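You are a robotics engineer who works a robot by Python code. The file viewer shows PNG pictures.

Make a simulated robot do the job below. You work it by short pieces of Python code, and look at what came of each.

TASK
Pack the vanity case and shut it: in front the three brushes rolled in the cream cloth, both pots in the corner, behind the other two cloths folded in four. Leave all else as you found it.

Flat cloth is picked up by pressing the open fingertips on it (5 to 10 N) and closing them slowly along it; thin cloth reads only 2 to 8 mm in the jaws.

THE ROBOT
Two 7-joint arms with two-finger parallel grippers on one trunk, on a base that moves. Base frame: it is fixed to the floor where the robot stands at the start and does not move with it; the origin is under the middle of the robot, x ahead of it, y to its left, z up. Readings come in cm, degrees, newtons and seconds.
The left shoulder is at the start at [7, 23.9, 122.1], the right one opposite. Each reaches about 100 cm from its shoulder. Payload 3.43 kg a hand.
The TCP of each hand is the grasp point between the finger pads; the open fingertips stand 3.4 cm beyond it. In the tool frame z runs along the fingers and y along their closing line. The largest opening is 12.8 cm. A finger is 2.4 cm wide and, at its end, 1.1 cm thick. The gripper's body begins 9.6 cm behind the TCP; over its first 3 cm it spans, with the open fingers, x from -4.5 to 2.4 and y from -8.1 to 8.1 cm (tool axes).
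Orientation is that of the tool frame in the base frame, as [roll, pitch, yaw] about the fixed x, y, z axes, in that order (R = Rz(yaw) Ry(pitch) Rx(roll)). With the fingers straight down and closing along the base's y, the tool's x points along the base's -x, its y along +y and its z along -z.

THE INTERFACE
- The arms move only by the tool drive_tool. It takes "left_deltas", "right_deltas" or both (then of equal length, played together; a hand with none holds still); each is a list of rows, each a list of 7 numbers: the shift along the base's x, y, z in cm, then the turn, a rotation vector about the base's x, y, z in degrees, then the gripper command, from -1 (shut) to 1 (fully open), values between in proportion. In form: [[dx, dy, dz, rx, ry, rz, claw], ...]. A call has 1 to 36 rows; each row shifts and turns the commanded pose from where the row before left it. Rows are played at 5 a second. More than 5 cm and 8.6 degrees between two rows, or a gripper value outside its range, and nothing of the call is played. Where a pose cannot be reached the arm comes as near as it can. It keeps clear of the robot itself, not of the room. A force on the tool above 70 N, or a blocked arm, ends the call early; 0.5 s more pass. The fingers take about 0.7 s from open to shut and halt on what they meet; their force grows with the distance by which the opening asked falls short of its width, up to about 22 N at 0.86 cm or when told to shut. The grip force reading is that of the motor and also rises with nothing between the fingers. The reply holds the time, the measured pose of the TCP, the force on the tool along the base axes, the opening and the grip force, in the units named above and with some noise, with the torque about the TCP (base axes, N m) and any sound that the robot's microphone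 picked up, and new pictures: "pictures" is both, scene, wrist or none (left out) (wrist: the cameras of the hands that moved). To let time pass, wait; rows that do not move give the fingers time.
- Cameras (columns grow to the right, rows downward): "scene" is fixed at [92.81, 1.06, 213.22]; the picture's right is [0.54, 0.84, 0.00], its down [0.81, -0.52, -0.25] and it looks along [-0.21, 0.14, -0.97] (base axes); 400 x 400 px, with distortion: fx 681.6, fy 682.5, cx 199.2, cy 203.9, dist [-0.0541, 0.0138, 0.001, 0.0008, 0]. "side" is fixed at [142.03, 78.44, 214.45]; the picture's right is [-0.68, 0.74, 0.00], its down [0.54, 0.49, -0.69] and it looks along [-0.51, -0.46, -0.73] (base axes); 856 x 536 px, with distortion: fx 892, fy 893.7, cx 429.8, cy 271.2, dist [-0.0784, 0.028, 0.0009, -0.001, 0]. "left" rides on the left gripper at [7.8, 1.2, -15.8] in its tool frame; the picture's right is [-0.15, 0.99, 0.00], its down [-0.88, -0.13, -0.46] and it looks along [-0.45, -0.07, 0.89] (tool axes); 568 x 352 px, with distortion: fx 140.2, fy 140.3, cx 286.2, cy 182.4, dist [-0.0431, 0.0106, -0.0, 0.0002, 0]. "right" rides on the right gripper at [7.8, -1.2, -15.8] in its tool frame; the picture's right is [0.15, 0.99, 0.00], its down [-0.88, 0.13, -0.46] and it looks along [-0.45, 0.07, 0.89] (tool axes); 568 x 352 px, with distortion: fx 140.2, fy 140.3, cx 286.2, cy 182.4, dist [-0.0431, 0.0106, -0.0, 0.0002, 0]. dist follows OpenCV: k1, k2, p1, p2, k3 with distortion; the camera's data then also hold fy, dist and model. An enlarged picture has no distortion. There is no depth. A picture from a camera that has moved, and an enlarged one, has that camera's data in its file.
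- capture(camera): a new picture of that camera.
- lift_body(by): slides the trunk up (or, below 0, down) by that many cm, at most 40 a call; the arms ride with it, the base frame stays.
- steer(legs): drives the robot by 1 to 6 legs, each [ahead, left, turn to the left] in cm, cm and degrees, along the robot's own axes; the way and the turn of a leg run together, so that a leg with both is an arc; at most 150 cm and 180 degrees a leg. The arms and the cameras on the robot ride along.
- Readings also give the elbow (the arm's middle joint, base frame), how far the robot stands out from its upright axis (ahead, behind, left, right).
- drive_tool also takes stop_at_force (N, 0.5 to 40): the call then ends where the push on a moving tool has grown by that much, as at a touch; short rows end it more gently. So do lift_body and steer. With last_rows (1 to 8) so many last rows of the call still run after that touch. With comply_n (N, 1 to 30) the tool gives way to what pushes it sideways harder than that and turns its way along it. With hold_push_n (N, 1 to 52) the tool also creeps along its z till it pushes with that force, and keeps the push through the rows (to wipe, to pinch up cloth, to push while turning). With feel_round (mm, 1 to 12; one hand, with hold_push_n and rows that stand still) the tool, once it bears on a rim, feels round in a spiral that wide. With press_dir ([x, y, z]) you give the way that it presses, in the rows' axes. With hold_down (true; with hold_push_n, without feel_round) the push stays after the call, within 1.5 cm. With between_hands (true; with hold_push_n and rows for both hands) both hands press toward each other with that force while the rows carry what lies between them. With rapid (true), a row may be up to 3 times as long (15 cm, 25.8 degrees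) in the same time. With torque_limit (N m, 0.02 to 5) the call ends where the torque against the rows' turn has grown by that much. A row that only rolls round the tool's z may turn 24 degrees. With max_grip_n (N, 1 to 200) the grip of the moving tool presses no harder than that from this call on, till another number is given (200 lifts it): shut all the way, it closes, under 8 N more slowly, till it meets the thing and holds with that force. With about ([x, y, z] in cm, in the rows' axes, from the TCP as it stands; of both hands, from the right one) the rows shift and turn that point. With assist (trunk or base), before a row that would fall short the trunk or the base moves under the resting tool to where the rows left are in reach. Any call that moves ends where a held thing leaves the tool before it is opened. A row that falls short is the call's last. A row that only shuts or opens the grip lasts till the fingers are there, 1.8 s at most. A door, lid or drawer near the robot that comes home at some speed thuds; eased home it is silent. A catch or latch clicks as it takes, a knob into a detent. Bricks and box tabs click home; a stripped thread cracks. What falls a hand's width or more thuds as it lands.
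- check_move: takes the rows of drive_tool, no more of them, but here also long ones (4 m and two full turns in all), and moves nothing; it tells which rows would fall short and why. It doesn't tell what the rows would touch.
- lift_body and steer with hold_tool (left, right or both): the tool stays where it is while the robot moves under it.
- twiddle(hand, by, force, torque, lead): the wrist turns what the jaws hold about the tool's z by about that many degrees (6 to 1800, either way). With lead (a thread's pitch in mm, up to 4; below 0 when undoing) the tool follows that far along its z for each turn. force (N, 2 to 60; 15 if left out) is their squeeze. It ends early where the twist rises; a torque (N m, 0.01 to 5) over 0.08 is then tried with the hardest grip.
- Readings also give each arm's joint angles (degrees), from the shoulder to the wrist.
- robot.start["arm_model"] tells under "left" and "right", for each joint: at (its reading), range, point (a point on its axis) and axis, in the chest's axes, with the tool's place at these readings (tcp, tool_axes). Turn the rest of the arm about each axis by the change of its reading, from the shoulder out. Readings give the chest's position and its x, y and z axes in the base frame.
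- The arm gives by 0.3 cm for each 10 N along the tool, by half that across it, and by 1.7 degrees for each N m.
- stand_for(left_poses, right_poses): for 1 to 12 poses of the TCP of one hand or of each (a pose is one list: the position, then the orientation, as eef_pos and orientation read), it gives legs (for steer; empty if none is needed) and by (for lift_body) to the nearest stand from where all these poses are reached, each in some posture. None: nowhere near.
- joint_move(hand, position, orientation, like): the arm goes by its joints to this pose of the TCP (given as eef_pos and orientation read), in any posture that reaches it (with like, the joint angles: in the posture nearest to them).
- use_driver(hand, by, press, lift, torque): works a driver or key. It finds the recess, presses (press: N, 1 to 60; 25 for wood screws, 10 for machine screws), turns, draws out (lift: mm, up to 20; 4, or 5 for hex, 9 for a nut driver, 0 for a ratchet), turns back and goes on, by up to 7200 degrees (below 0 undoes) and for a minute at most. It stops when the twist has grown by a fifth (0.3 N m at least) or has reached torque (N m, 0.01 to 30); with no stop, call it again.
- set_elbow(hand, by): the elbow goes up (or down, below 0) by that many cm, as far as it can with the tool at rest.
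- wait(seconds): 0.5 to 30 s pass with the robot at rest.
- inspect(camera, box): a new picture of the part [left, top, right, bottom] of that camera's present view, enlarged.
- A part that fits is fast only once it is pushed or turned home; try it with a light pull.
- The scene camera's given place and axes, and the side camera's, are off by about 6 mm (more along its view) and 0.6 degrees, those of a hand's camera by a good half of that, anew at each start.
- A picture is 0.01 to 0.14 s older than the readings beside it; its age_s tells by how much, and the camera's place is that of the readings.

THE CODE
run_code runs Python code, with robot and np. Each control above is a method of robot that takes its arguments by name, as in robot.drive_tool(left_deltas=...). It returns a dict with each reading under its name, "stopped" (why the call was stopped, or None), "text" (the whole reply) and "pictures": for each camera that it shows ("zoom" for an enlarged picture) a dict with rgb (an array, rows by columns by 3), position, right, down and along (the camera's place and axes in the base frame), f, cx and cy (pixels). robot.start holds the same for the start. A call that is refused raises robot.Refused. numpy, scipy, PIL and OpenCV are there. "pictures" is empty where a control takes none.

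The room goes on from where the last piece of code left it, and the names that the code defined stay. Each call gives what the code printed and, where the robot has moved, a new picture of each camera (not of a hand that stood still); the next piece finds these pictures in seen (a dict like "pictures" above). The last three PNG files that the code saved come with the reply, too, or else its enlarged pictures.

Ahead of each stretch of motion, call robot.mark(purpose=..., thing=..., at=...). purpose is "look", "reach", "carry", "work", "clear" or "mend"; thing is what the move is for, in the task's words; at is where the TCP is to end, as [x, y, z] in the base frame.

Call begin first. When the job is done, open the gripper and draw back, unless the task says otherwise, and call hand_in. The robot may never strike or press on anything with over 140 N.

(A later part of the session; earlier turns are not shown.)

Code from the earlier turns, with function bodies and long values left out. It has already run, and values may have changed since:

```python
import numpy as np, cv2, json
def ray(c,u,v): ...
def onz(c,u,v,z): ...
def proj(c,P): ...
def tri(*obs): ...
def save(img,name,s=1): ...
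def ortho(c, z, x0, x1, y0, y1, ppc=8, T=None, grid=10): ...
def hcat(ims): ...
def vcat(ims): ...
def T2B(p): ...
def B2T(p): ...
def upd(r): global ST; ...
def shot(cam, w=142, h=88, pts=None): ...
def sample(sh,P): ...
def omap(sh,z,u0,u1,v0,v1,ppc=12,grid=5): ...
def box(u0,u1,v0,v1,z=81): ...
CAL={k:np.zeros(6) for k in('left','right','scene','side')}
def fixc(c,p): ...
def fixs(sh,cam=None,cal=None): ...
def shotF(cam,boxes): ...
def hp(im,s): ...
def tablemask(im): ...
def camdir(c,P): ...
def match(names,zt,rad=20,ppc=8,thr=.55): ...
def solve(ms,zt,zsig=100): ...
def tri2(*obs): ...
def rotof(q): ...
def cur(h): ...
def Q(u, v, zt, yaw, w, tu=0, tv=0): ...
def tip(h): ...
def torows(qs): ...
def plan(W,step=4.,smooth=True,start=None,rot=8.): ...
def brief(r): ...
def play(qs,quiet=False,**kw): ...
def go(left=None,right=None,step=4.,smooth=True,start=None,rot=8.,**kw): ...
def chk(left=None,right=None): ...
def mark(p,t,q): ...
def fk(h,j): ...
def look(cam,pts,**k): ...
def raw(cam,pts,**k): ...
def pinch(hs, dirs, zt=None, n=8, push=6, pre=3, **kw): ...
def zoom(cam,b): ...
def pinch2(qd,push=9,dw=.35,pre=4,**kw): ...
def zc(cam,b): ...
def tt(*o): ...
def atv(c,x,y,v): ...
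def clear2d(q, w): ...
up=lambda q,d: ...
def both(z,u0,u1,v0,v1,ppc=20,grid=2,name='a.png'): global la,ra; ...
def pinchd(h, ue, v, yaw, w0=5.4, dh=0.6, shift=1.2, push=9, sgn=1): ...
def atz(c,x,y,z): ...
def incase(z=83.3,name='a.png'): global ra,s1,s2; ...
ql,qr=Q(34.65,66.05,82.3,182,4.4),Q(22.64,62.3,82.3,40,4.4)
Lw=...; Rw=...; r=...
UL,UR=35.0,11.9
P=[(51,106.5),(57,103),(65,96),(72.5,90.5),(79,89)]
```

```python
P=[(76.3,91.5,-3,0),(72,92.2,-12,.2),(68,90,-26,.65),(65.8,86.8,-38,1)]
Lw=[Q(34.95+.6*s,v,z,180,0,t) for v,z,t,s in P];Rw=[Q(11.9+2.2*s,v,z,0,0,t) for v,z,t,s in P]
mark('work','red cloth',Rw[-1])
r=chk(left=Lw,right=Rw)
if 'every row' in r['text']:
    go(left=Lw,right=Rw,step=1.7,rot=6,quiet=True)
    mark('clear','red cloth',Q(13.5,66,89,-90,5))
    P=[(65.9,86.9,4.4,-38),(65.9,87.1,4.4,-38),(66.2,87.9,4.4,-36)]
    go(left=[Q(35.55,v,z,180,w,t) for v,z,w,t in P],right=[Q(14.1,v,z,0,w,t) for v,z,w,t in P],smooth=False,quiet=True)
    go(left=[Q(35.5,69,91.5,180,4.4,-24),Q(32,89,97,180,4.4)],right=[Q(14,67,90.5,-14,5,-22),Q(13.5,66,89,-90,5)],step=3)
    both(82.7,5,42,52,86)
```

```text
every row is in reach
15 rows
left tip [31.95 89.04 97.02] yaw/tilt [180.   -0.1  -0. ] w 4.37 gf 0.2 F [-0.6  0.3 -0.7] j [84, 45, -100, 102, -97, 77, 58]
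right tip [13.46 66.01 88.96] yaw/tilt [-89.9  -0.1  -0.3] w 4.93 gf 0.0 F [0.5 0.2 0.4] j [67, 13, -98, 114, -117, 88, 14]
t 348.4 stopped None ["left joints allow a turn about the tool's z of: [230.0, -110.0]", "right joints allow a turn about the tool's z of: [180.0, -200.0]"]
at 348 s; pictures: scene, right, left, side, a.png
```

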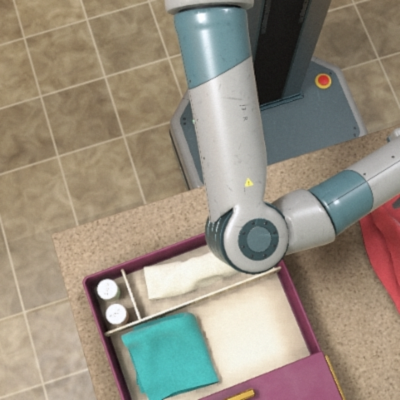

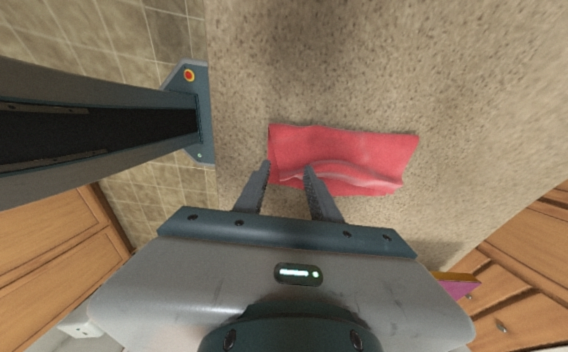

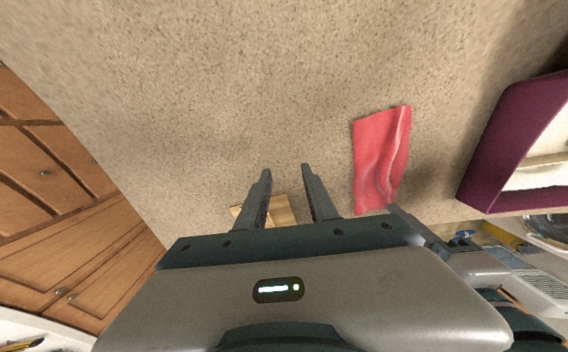

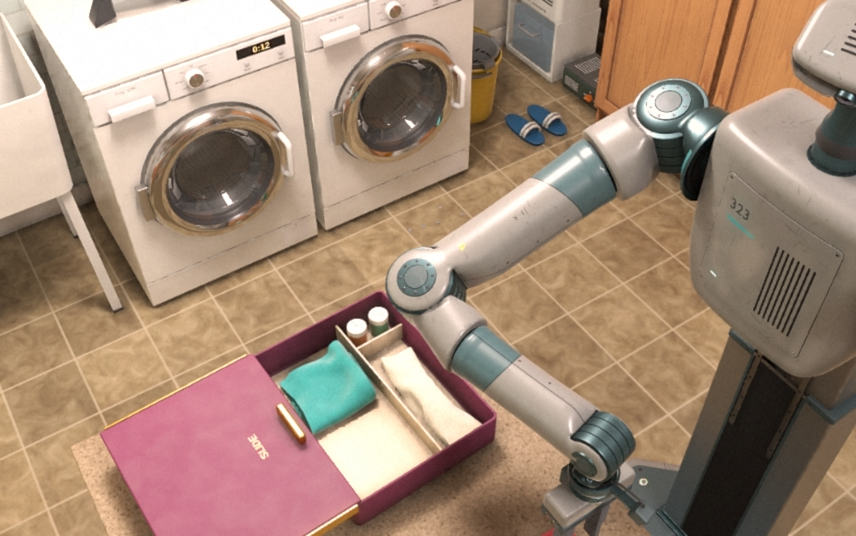

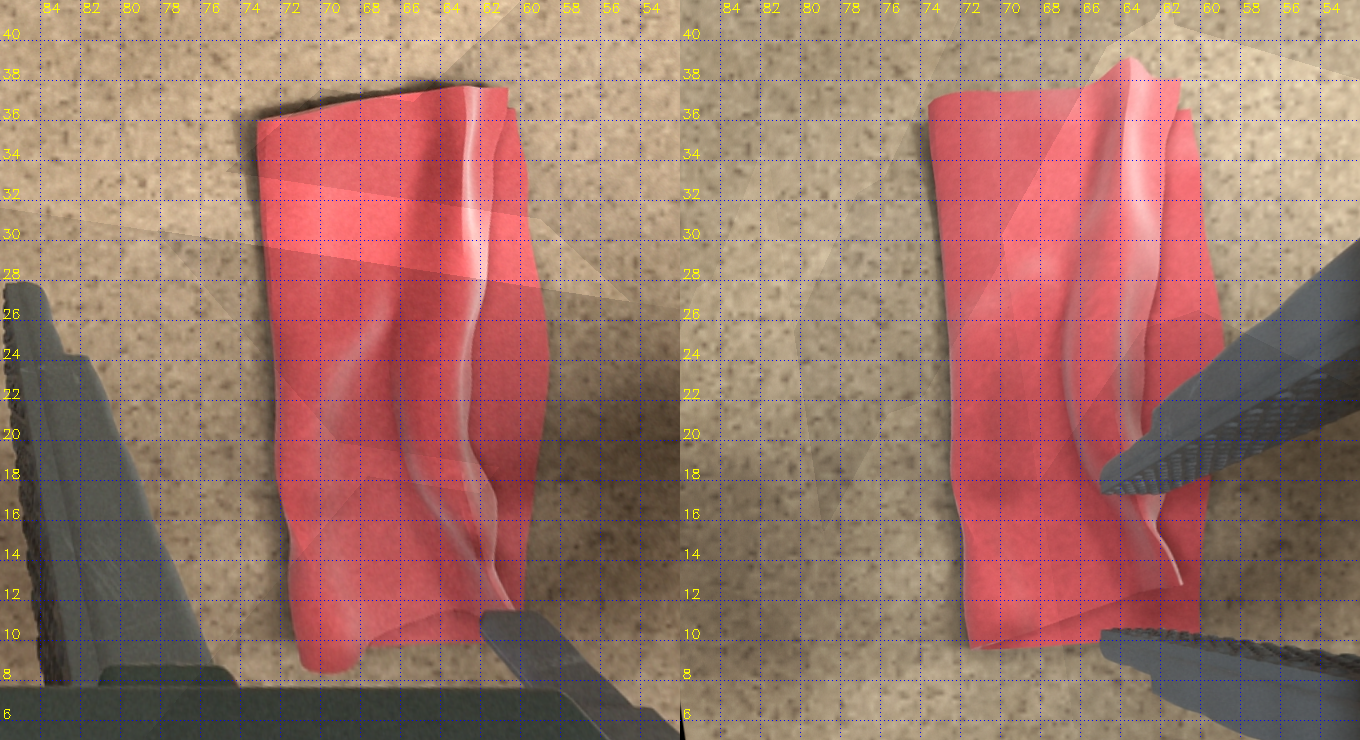

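```python
def pinchd2(h,upad,v,yaw,w0=5.2,shift=1.8,push=10):
    uc=upad+w0/2;T=lambda w:-min(7,np.degrees(np.arcsin(.38/(w+1.1))))
    q0=Q(uc,v,82.55,yaw,w0,0,T(w0))
    go(**{h:[up(q0,3.5),up(q0,.6)]},step=[2.5,1.3],quiet=True)
    A=[cur(h)]+[q0.copy() for i in range(6)];n=15
    for i in range(1,n+1):
        w=w0*(1-i/n);A.append(Q(uc+shift*i/n,v,82.55,yaw,w,0,T(w)))
    return play({h:np.array(A+[A[-1]]*2)},hold_push_n=push)
mark('reach','red cloth',Q(13.4,65.6,82.5,-90,5.2))
pinchd2('right',10.8,65.6,-90)
save(zoom('right',[216,100,356,220]),'b.png',1.5)
```

```text
23 rows
left tip [31.9  89.01 97.06] yaw/tilt [180.   -0.1  -0. ] w 4.37 gf 0.1 F [-0.5 -0.  -0.8] j [84, 45, -100, 102, -97, 77, 58]
right tip [15.07 65.64 82.73] yaw/tilt [-89.9   0.2  -6.8] w 1.05 gf 20.1 F [-3.5 -0.9  9.8] j [62, 13, -103, 111, -129, 84, 14]
t 355.5 stopped None ["right joints allow a turn about the tool's z of: [200.0, -220.0]"]
at 356 s; pictures: scene, right, side, b.png
```

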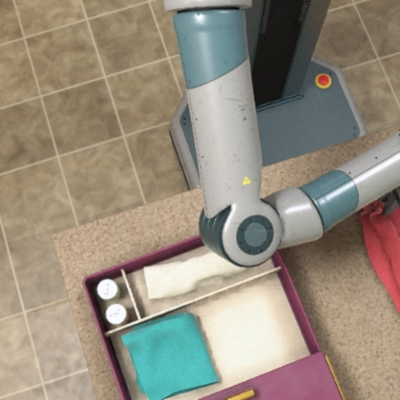

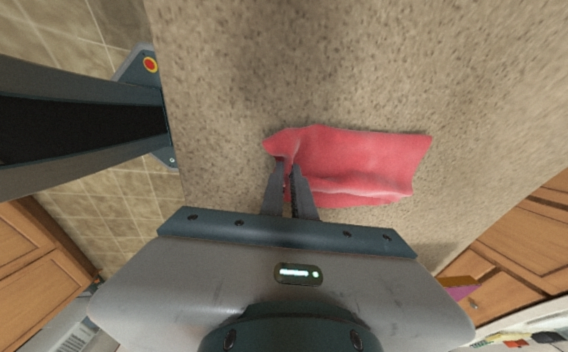

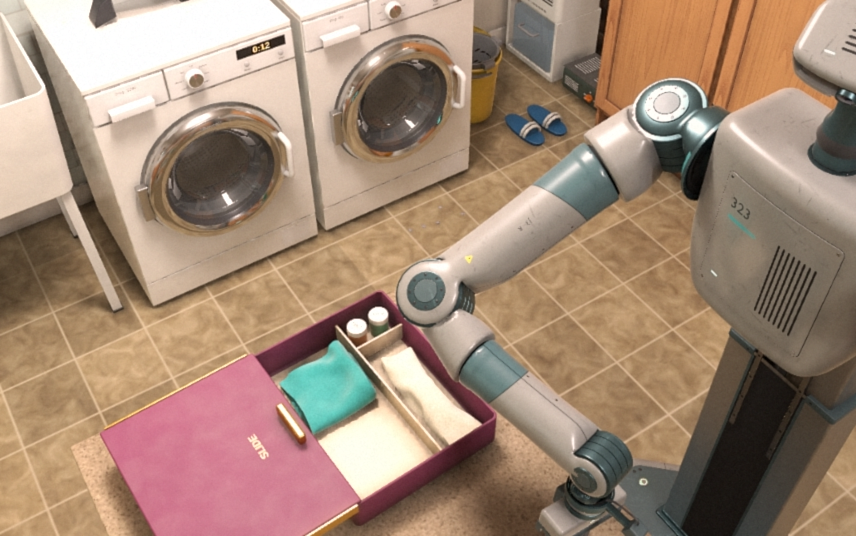

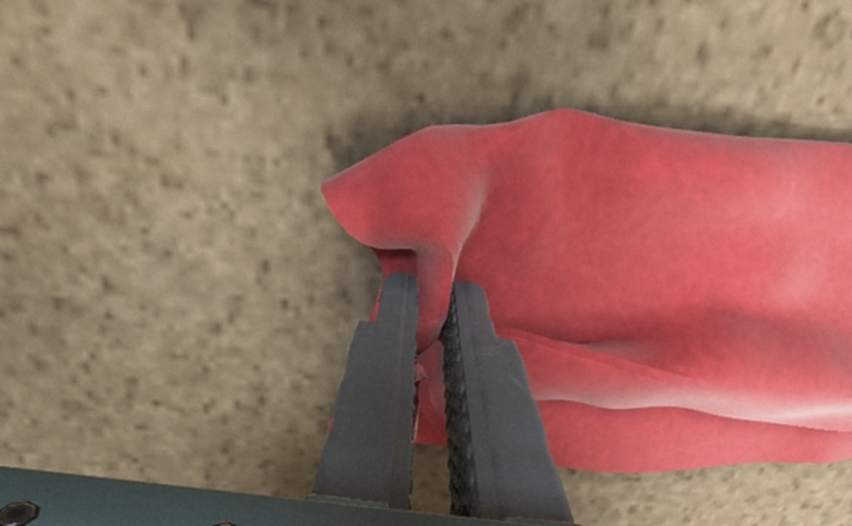

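```python
mark('carry','red cloth',Q(30.5,24,108,2.2,0))
r=go(right=[Q(17.5,65.6,91,-90,0,0,-4),Q(24.5,65.4,103,-90,0)],step=[1.8,2.2])
if r['right_gripper_width']>.72:
    Rw=[Q(27.5,62,112,-75,0),Q(29.5,48,114.5,-38,0),Q(30.5,28,114,2.2,0),Q(30.5,25,113,2.2,0)]
    go(right=Rw,step=[2.6,2.6,2.6,1.5])
    zs=zc('side',[270,280,420,450]);zr=zc('right',[246,95,336,175]);zn=zc('scene',[170,290,280,400])
    save(hcat([zs['rgb'],zn['rgb']]),'a.png');save(zr['rgb'],'b.png')
```

```text
14 rows
left tip [31.96 89.01 97.03] yaw/tilt [180.1  -0.1   0.1] w 4.37 gf 0.0 F [-0.6  0.  -1. ] j [84, 45, -100, 102, -97, 77, 58]
right tip [ 24.67  65.35 102.75] yaw/tilt [-90.2  -0.   -0.5] w 0.93 gf 17.4 F [0.8 0.3 0.3] j [80, 15, -87, 105, -100, 93, 0]
t 358.8 stopped None ["right joints allow a turn about the tool's z of: [180.0, -170.0]"]
23 rows
left tip [31.96 88.87 97.06] yaw/tilt [180.   -0.    0.1] w 4.37 gf 0.0 F [-0.1 -0.1 -1.3] j [84, 45, -100, 102, -97, 77, 58]
right tip [ 30.54  24.82 112.97] yaw/tilt [ 2.1 -0.1  0.1] w 0.87 gf 16.4 F [0.6 0.8 0.4] j [86, 59, -77, 103, -90, 99, -138]
t 364.3 stopped None ["right joints allow a turn about the tool's z of: [310.0, -30.0]"]
at 364 s; pictures: scene, right, side, a.png, b.png
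```

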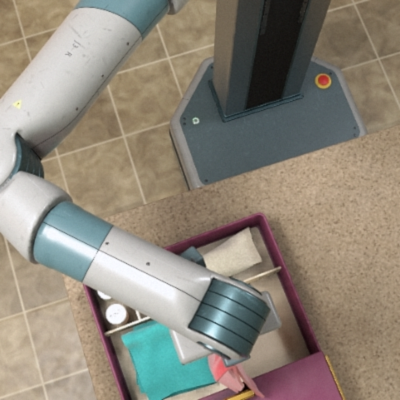

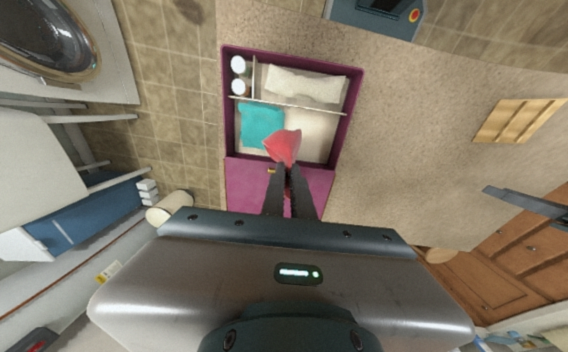

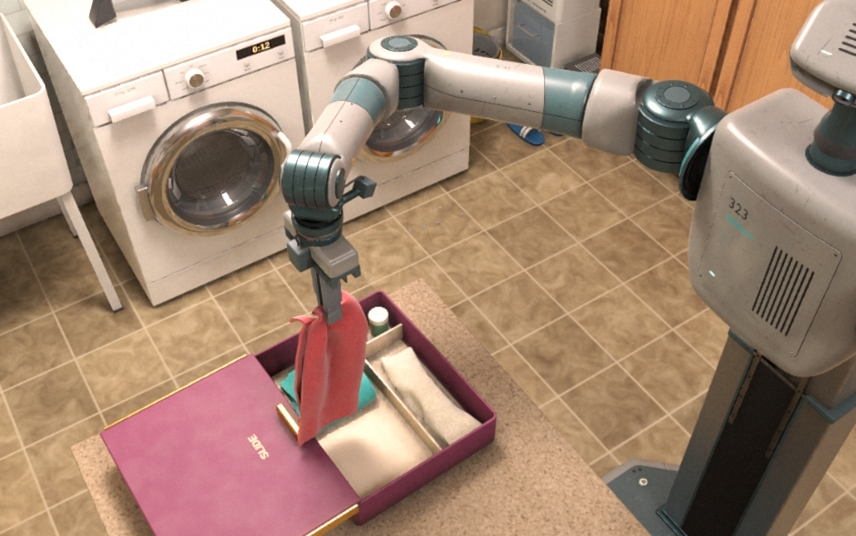

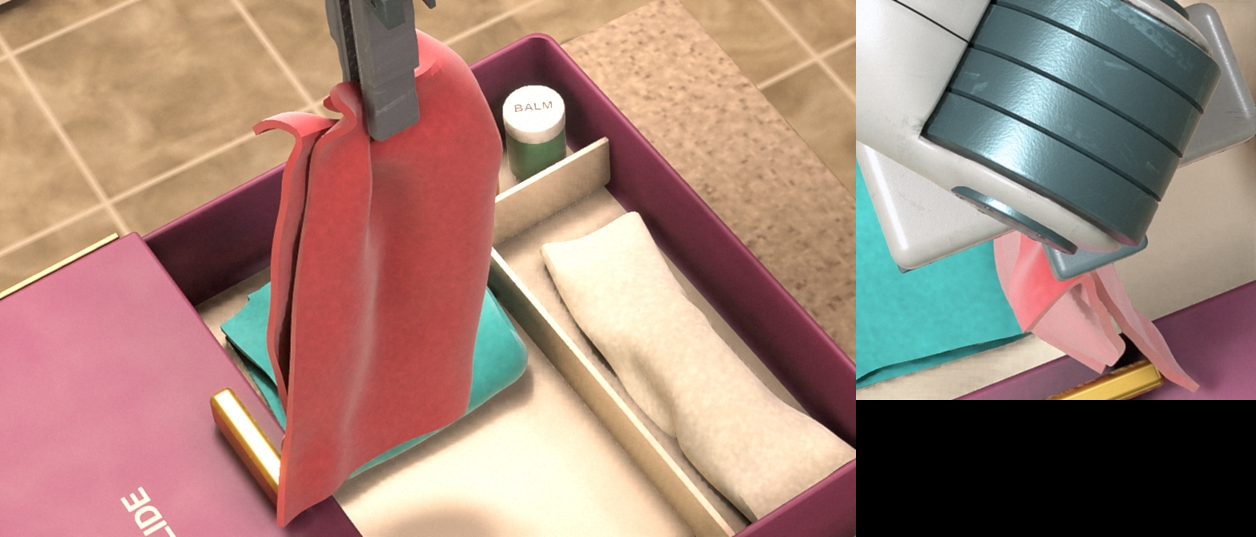

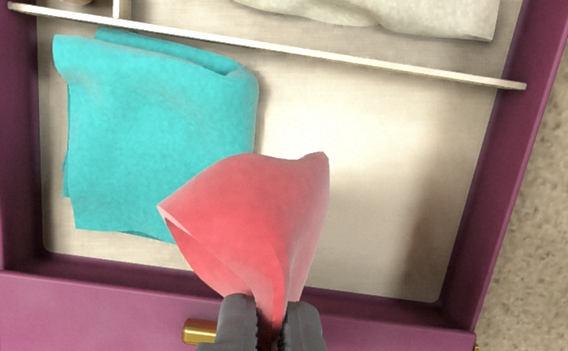

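```python
print('crease low',tt((zs,468,410),(zr,325,156)))
print('A low',tt((zs,281,526),(zn,341,388)))
print('B top',tt((zs,253,129),(zn,170,331)))
print('B low?',atz(zn,250,371,92),tt((zs,282,440),(zn,250,371)))
print('A top',atv(zs,327,101,24.8),atv(zs,327,101,24))
print('crease top',tt((zs,420,31),(zr,158,207)))
```

```text
crease low (array([27.96, 27.65, 89.83]), array([1.21, 1.21]))
A low (array([41.26, 29.63, 92.54]), array([0.04, 0.04]))
B top (array([ 36.28,  22.27, 113.22]), array([0.03, 0.03]))
B low? [39.15 25.86 92.  ] (array([39.1 , 25.78, 93.69]), array([0.02, 0.02]))
A top [ 33.39  24.8  115.83] [ 33.07  24.   114.86]
crease top (array([ 26.82,  20.97, 113.29]), array([0.34, 0.34]))
at 364 s; pictures: none, as the robot has not moved
```

```python
go(right=[Q(26,23.5,113,2.2,0),Q(25.7,23,108,2.2,0)],step=1.5)
zs=zc('side',[280,280,430,450]);zr=zc('right',[246,95,346,185]);zn=zc('scene',[160,280,280,400])
save(hcat([zs['rgb'],zn['rgb']]),'a.png');save(zr['rgb'],'b.png')
```

```text
10 rows
left tip [31.96 88.87 97.07] yaw/tilt [180.   -0.    0.1] w 4.37 gf 0.2 F [ 0.4  0.2 -1.2] j [84, 45, -100, 102, -97, 77, 58]
right tip [ 25.72  23.09 108.07] yaw/tilt [ 2.1 -0.1  0.1] w 0.87 gf 16.1 F [-0.3 -0.3 -0.1] j [82, 66, -80, 112, -93, 93, -136]
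t 366.8 stopped None ["right joints allow a turn about the tool's z of: [310.0, -30.0]"]
at 367 s; pictures: scene, right, side, a.png, b.png
```

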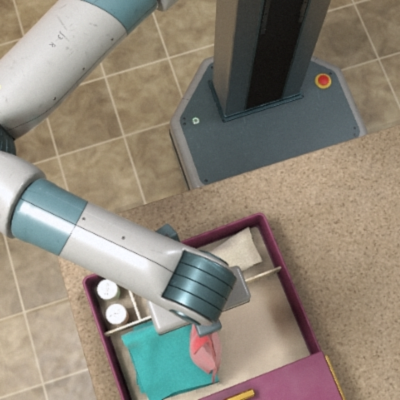

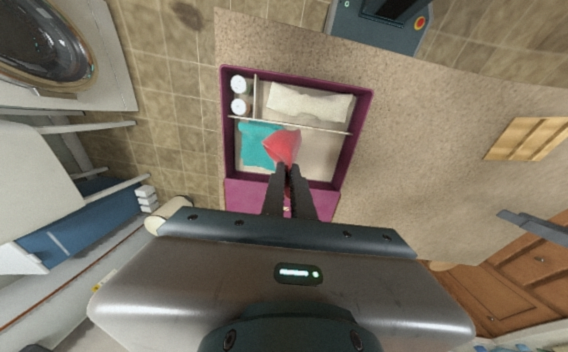

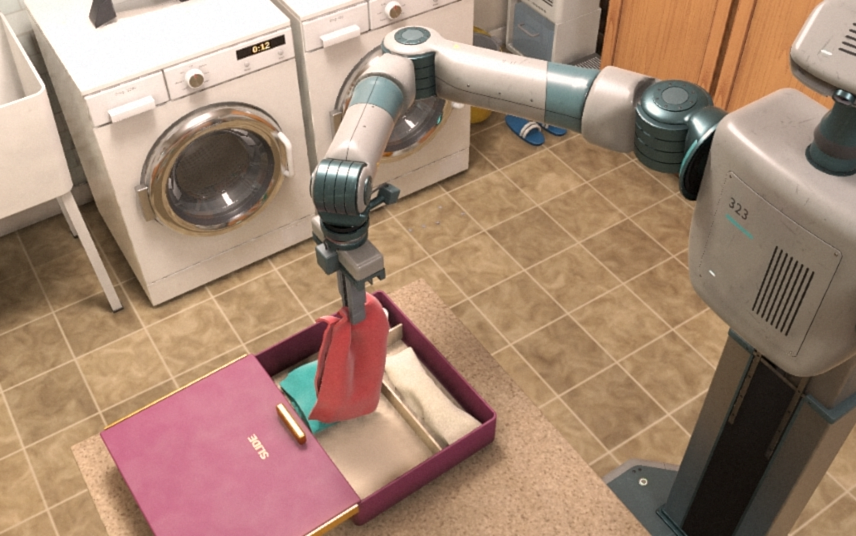

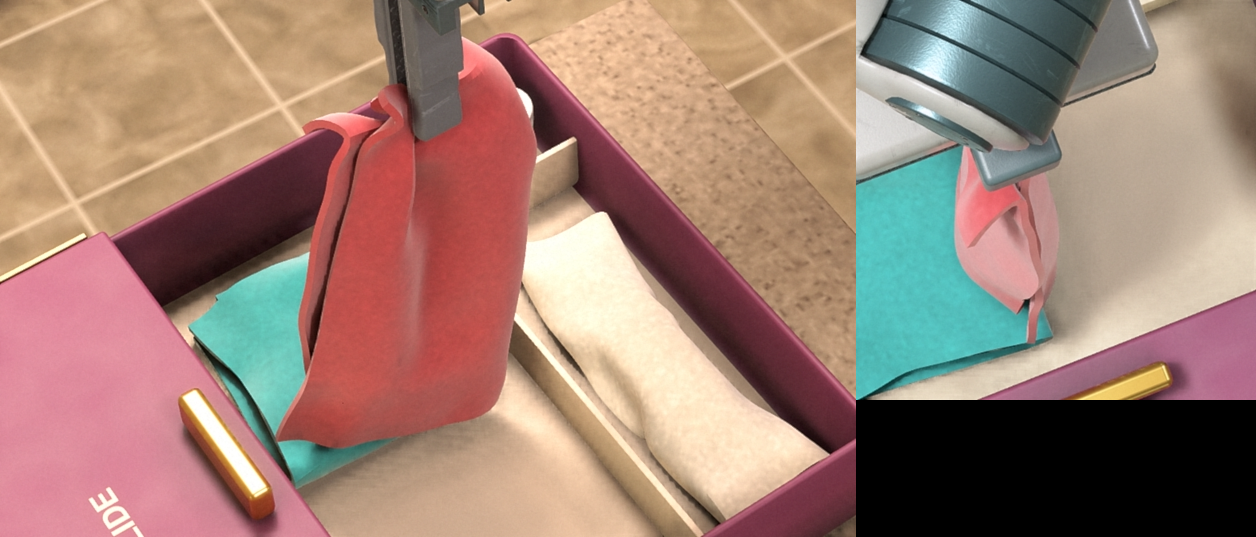

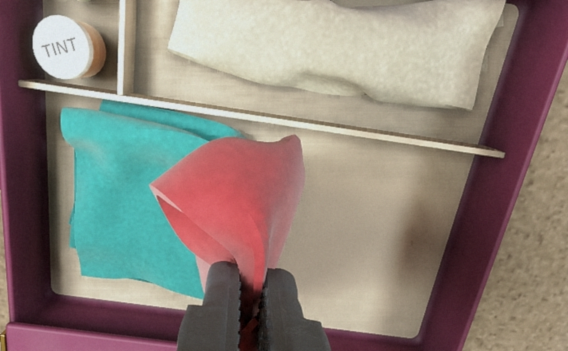

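```python
import inspect as _ins
print(tip('right'), cur('right'))
```

```text
[ 25.72  23.09 108.07] [ 25.72  23.1  111.47   2.05  -0.1    0.1    0.  ]
at 367 s; pictures: none, as the robot has not moved
```

```python
zs=zc('side',[230,300,400,470]);zn=zc('scene',[110,270,240,400])
a=robot.capture(camera='side')['pictures']['side']['rgb'];b=robot.capture(camera='right')['pictures']['right']['rgb']
save(hcat([zs['rgb'],zn['rgb']]),'a.png');save(a,'b.png');save(cv2.resize(b,None,fx=2,fy=2),'c.png');print(zs['rgb'].shape,zn['rgb'].shape)
```

```text
(537, 856, 3) (400, 400, 3)
at 367 s; pictures: a.png, b.png, c.png
```

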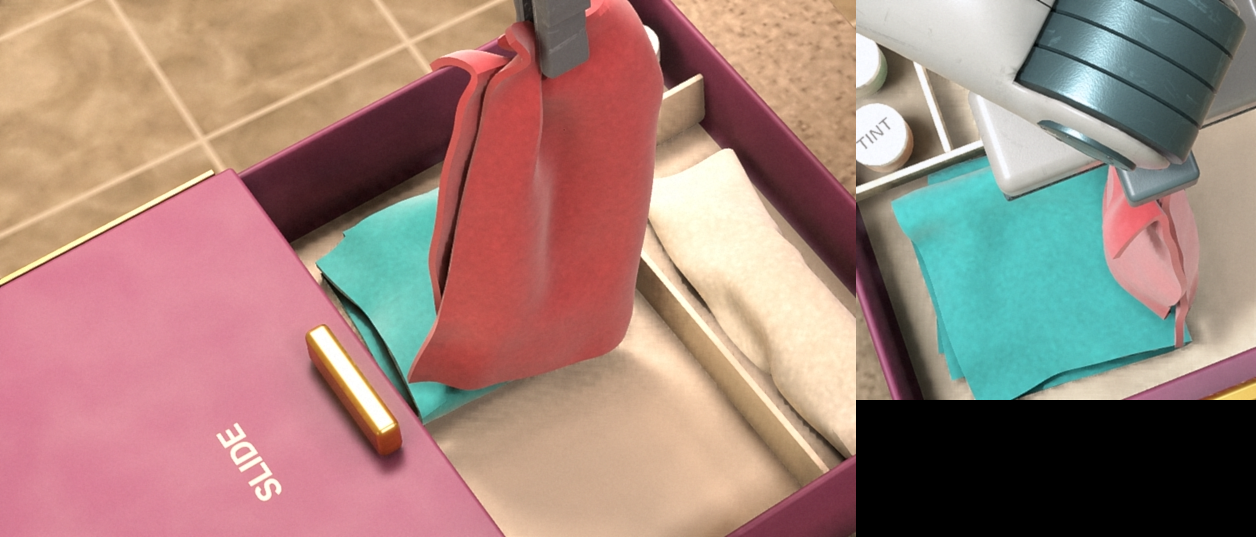

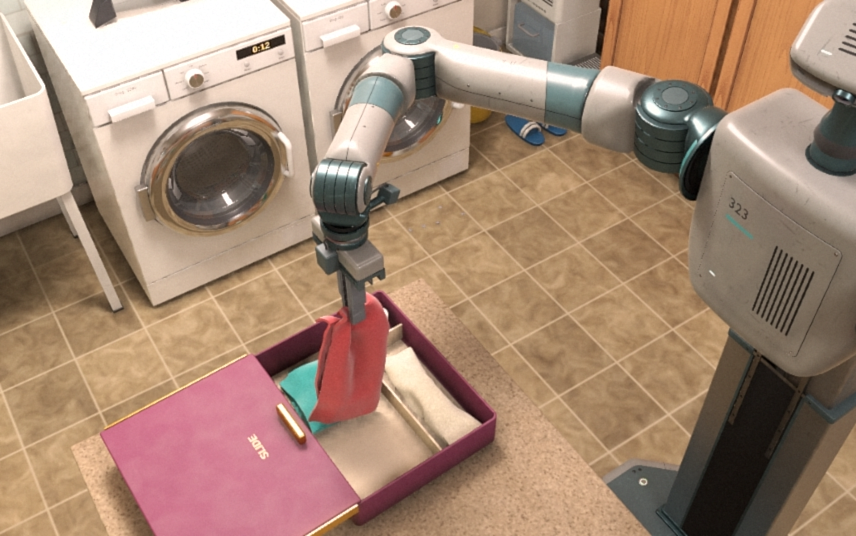

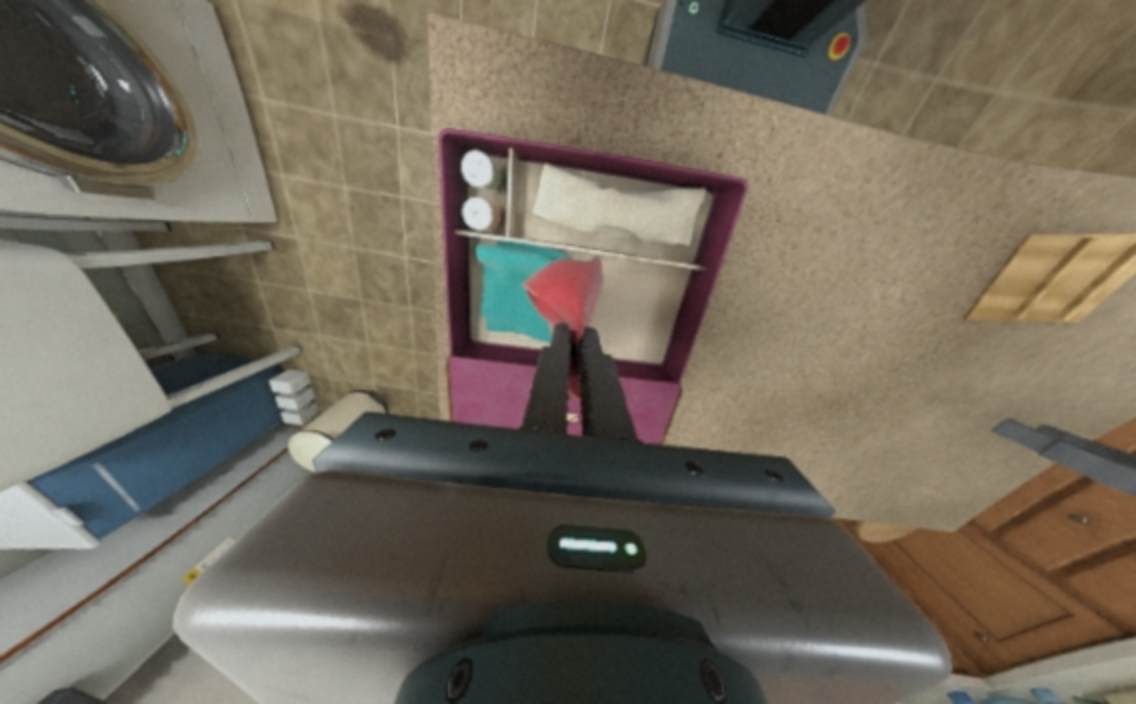

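```python
print(tt((zs,412,381),(zn,324,346)))
print(tt((zs,436,290),(zn,312,316)))
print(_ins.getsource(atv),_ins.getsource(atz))
for v in (23,24,25,26):
    print(v,atv(zs,622,347,v),atv(zs,480,389,v))
zr=robot.inspect(camera='right',box=[230,100,340,200])['pictures']['zoom'];save(zr['rgb'],'a.png')
zl=robot.capture(camera='left')['pictures']['left'];save(cv2.resize(zl['rgb'],None,fx=2,fy=2),'b.png')
```

```text
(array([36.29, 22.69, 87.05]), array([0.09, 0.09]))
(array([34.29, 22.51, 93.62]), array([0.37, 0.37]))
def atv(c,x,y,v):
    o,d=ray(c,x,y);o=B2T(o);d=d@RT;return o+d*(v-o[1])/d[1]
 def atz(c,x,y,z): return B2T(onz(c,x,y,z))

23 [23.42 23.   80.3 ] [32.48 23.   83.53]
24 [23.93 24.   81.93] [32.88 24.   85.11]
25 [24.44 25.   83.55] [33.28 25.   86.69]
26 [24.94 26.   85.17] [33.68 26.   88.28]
at 367 s; pictures: a.png, b.png
```

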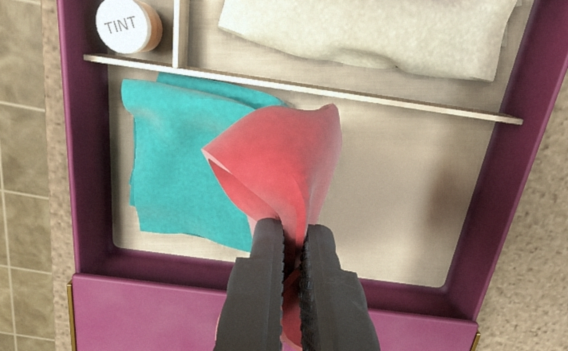

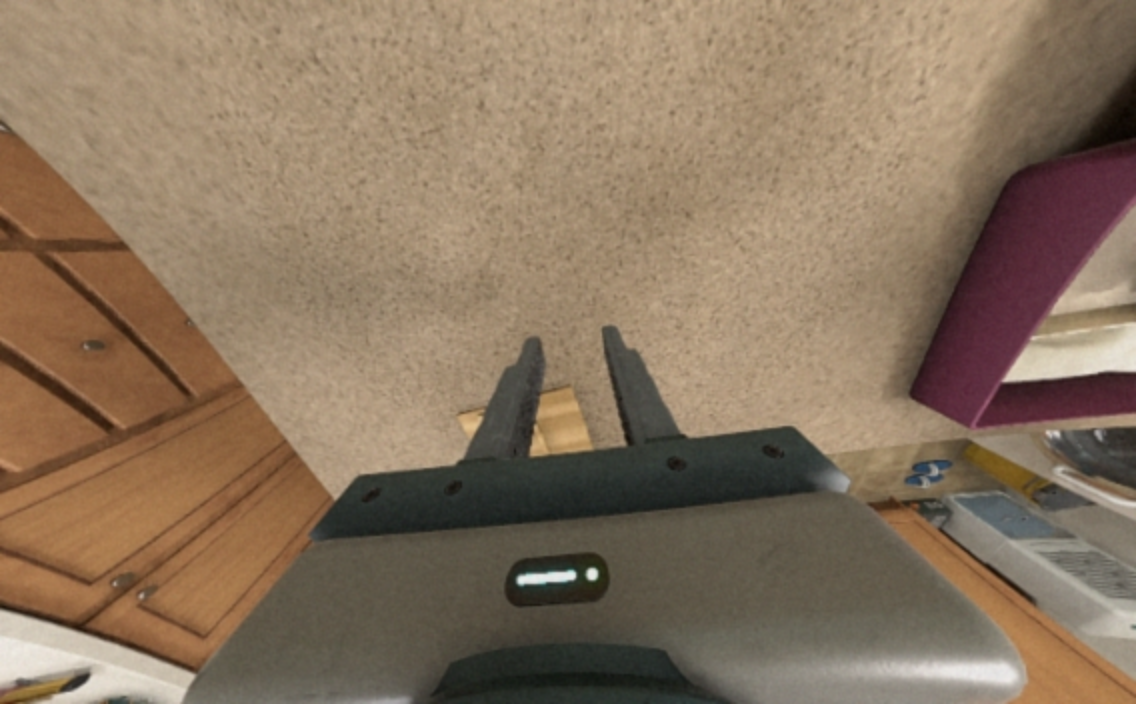

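```python
zr=zc('right',[230,100,340,200]) if 'right' in CAL else zr
print(zr['rgb'].shape)
print(tt((zs,622,347),(zr,333,104)),tt((zs,630,338),(zr,333,104)))
print(list(CAL.keys()))
z1=zoom('side',[290,380,380,450]);z2=zoom('scene',[140,310,200,370]);save(hcat([z1,z2]),'a.png')
```

```text
(351, 568, 3)
(array([23.18, 25.46, 83.21]), array([1.33, 1.33])) (array([22.91, 25.5 , 83.9 ]), array([1.09, 1.09]))
['left', 'right', 'scene', 'side']
at 367 s; pictures: a.png
```

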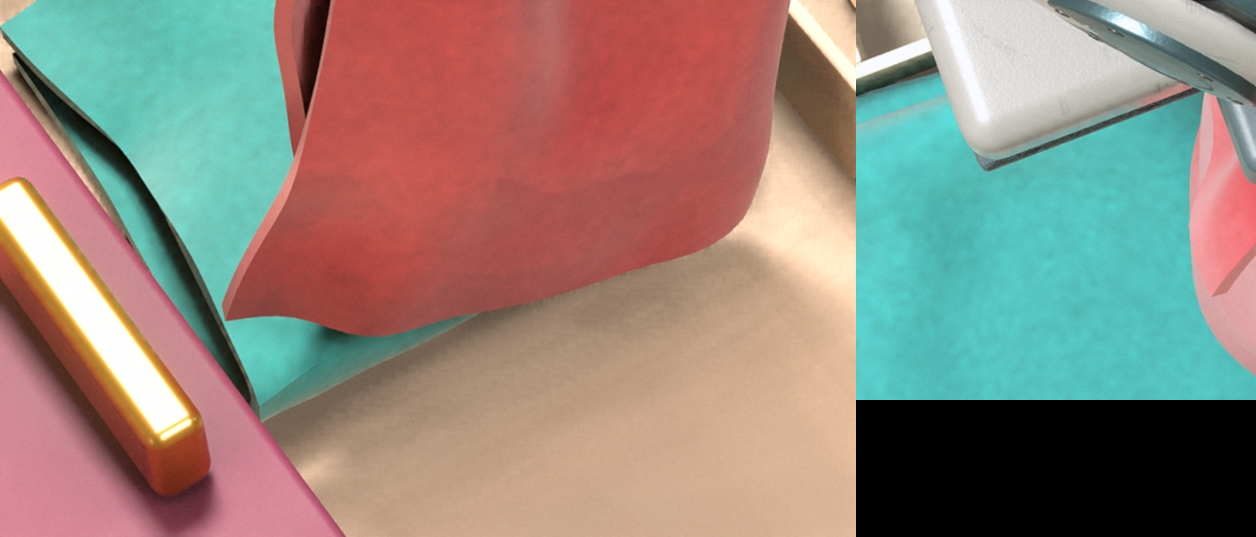

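```python
W=[Q(25.2,24.8,107.6,2.2,0),Q(25.2,25.8,104.2,2.2,0),Q(26.0,31.5,101.0,2.2,0),Q(27.4,37.6,96.6,2.2,0),Q(28.2,39.6,93.2,2.2,0)]
print(chk(None,W)['text'][:200])
mark('carry','red cloth',W[-1])
r=go(right=W,step=1.6)
incase()
```

```text
every row is in reach
every row is in reach
20 rows
left tip [31.95 88.91 97.05] yaw/tilt [180.1  -0.1   0.1] w 4.37 gf 0.1 F [-0.1  0.4 -1.2] j [84, 45, -100, 102, -97, 77, 58]
right tip [28.19 39.74 93.19] yaw/tilt [ 2.2  0.1 -0.2] w 0.87 gf 16.4 F [-0.1 -0.3  1.3] j [70, 45, -86, 108, -107, 84, -119]
t 371.7 stopped None ["right joints allow a turn about the tool's z of: [300.0, -50.0]"]
at 372 s; pictures: scene, right, side, a.png
```

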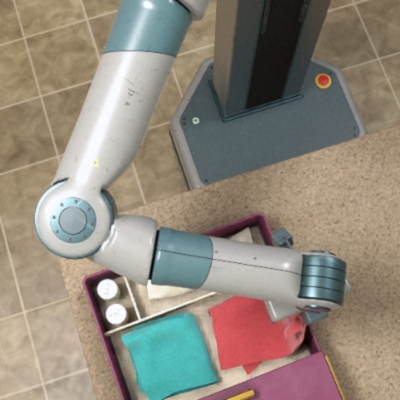

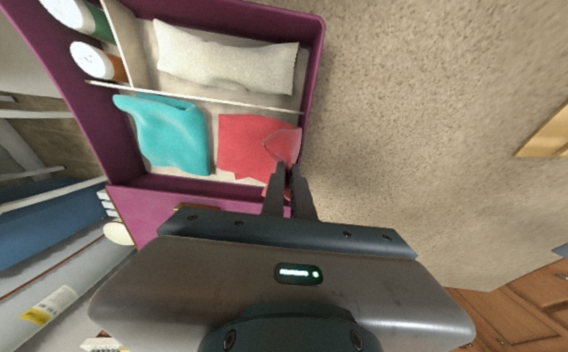

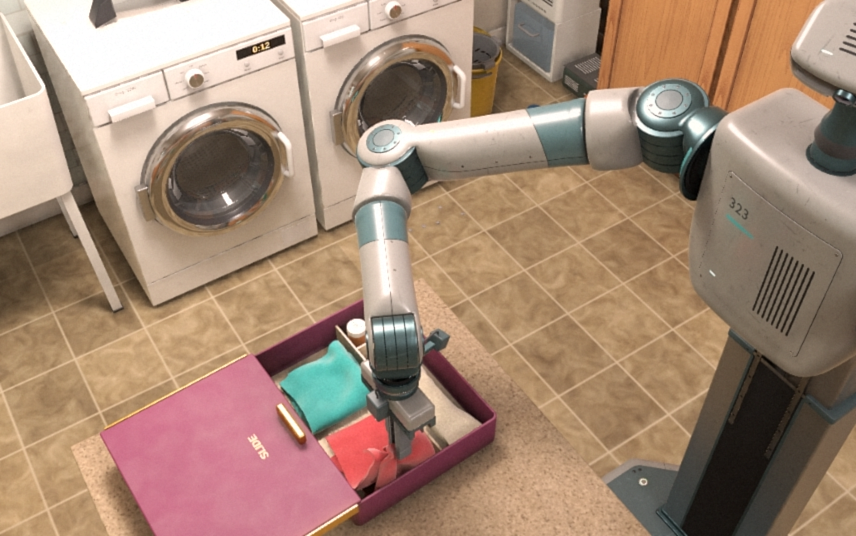

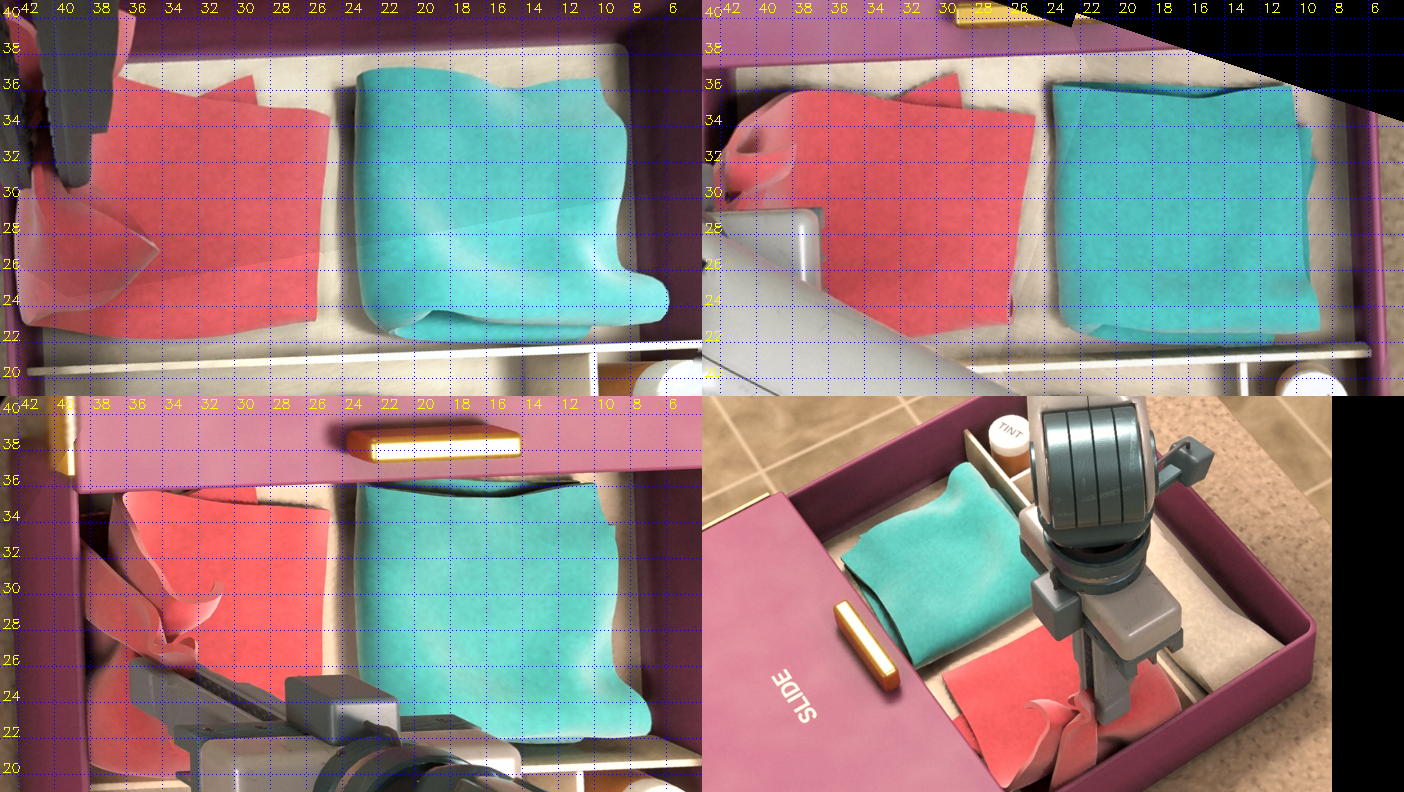

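```python
z1=zoom('side',[330,410,450,500]);z2=zoom('scene',[235,295,325,385]);z3=zoom('right',[210,100,340,205])
save(vcat([hcat([z1,z2]),z3]),'a.png')
```

```text
at 372 s; pictures: a.png
```

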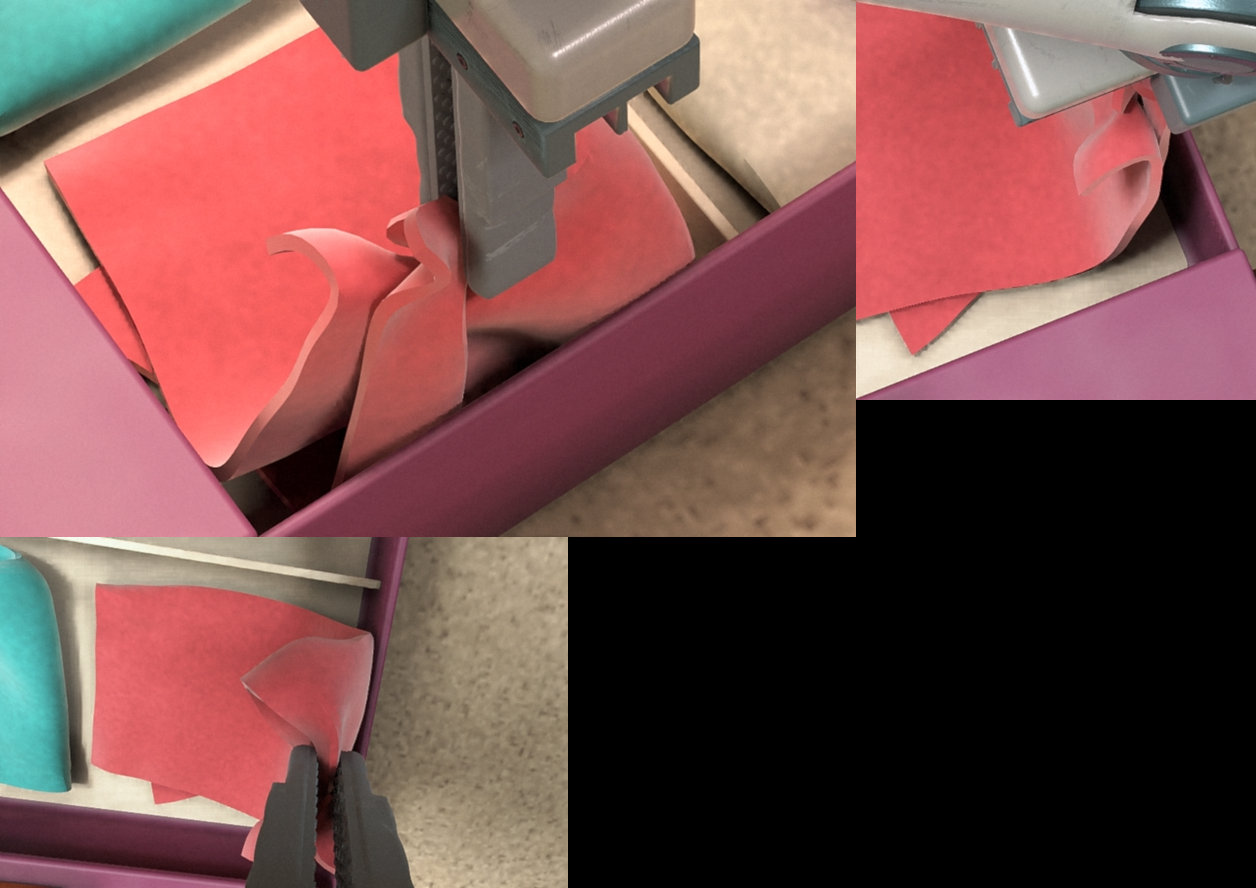

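```python
W=[Q(28.4,37.2,93.0,2.2,0,-3),Q(28.7,33.0,91.2,2.2,0,-13),Q(28.9,30.0,88.6,2.2,0,-22),Q(28.9,28.9,86.6,2.2,0,-27)]
print(chk(None,W)['text'][:200])
mark('work','red cloth',W[-1])
r=go(right=W,step=1.4)
incase(83.8)
z1=zoom('side',[310,400,430,500]);z3=zoom('right',[210,100,360,215])
save(hcat([z1,z3]),'b.png')
```

```text
every row is in reach
every row is in reach
12 rows
left tip [31.96 88.93 97.05] yaw/tilt [180.1  -0.1   0.1] w 4.37 gf 0.0 F [-0.1  0.1 -1.1] j [84, 45, -100, 102, -97, 77, 58]
right tip [28.92 28.84 86.53] yaw/tilt [  2.5 -27.   -0. ] w 0.84 gf 15.1 F [-0.5 -0.6  0.4] j [69, 40, -98, 98, -122, 95, -118]
t 375.1 stopped None ["right joints allow a turn about the tool's z of: [310.0, -60.0]"]
at 375 s; pictures: scene, right, side, a.png, b.png
```

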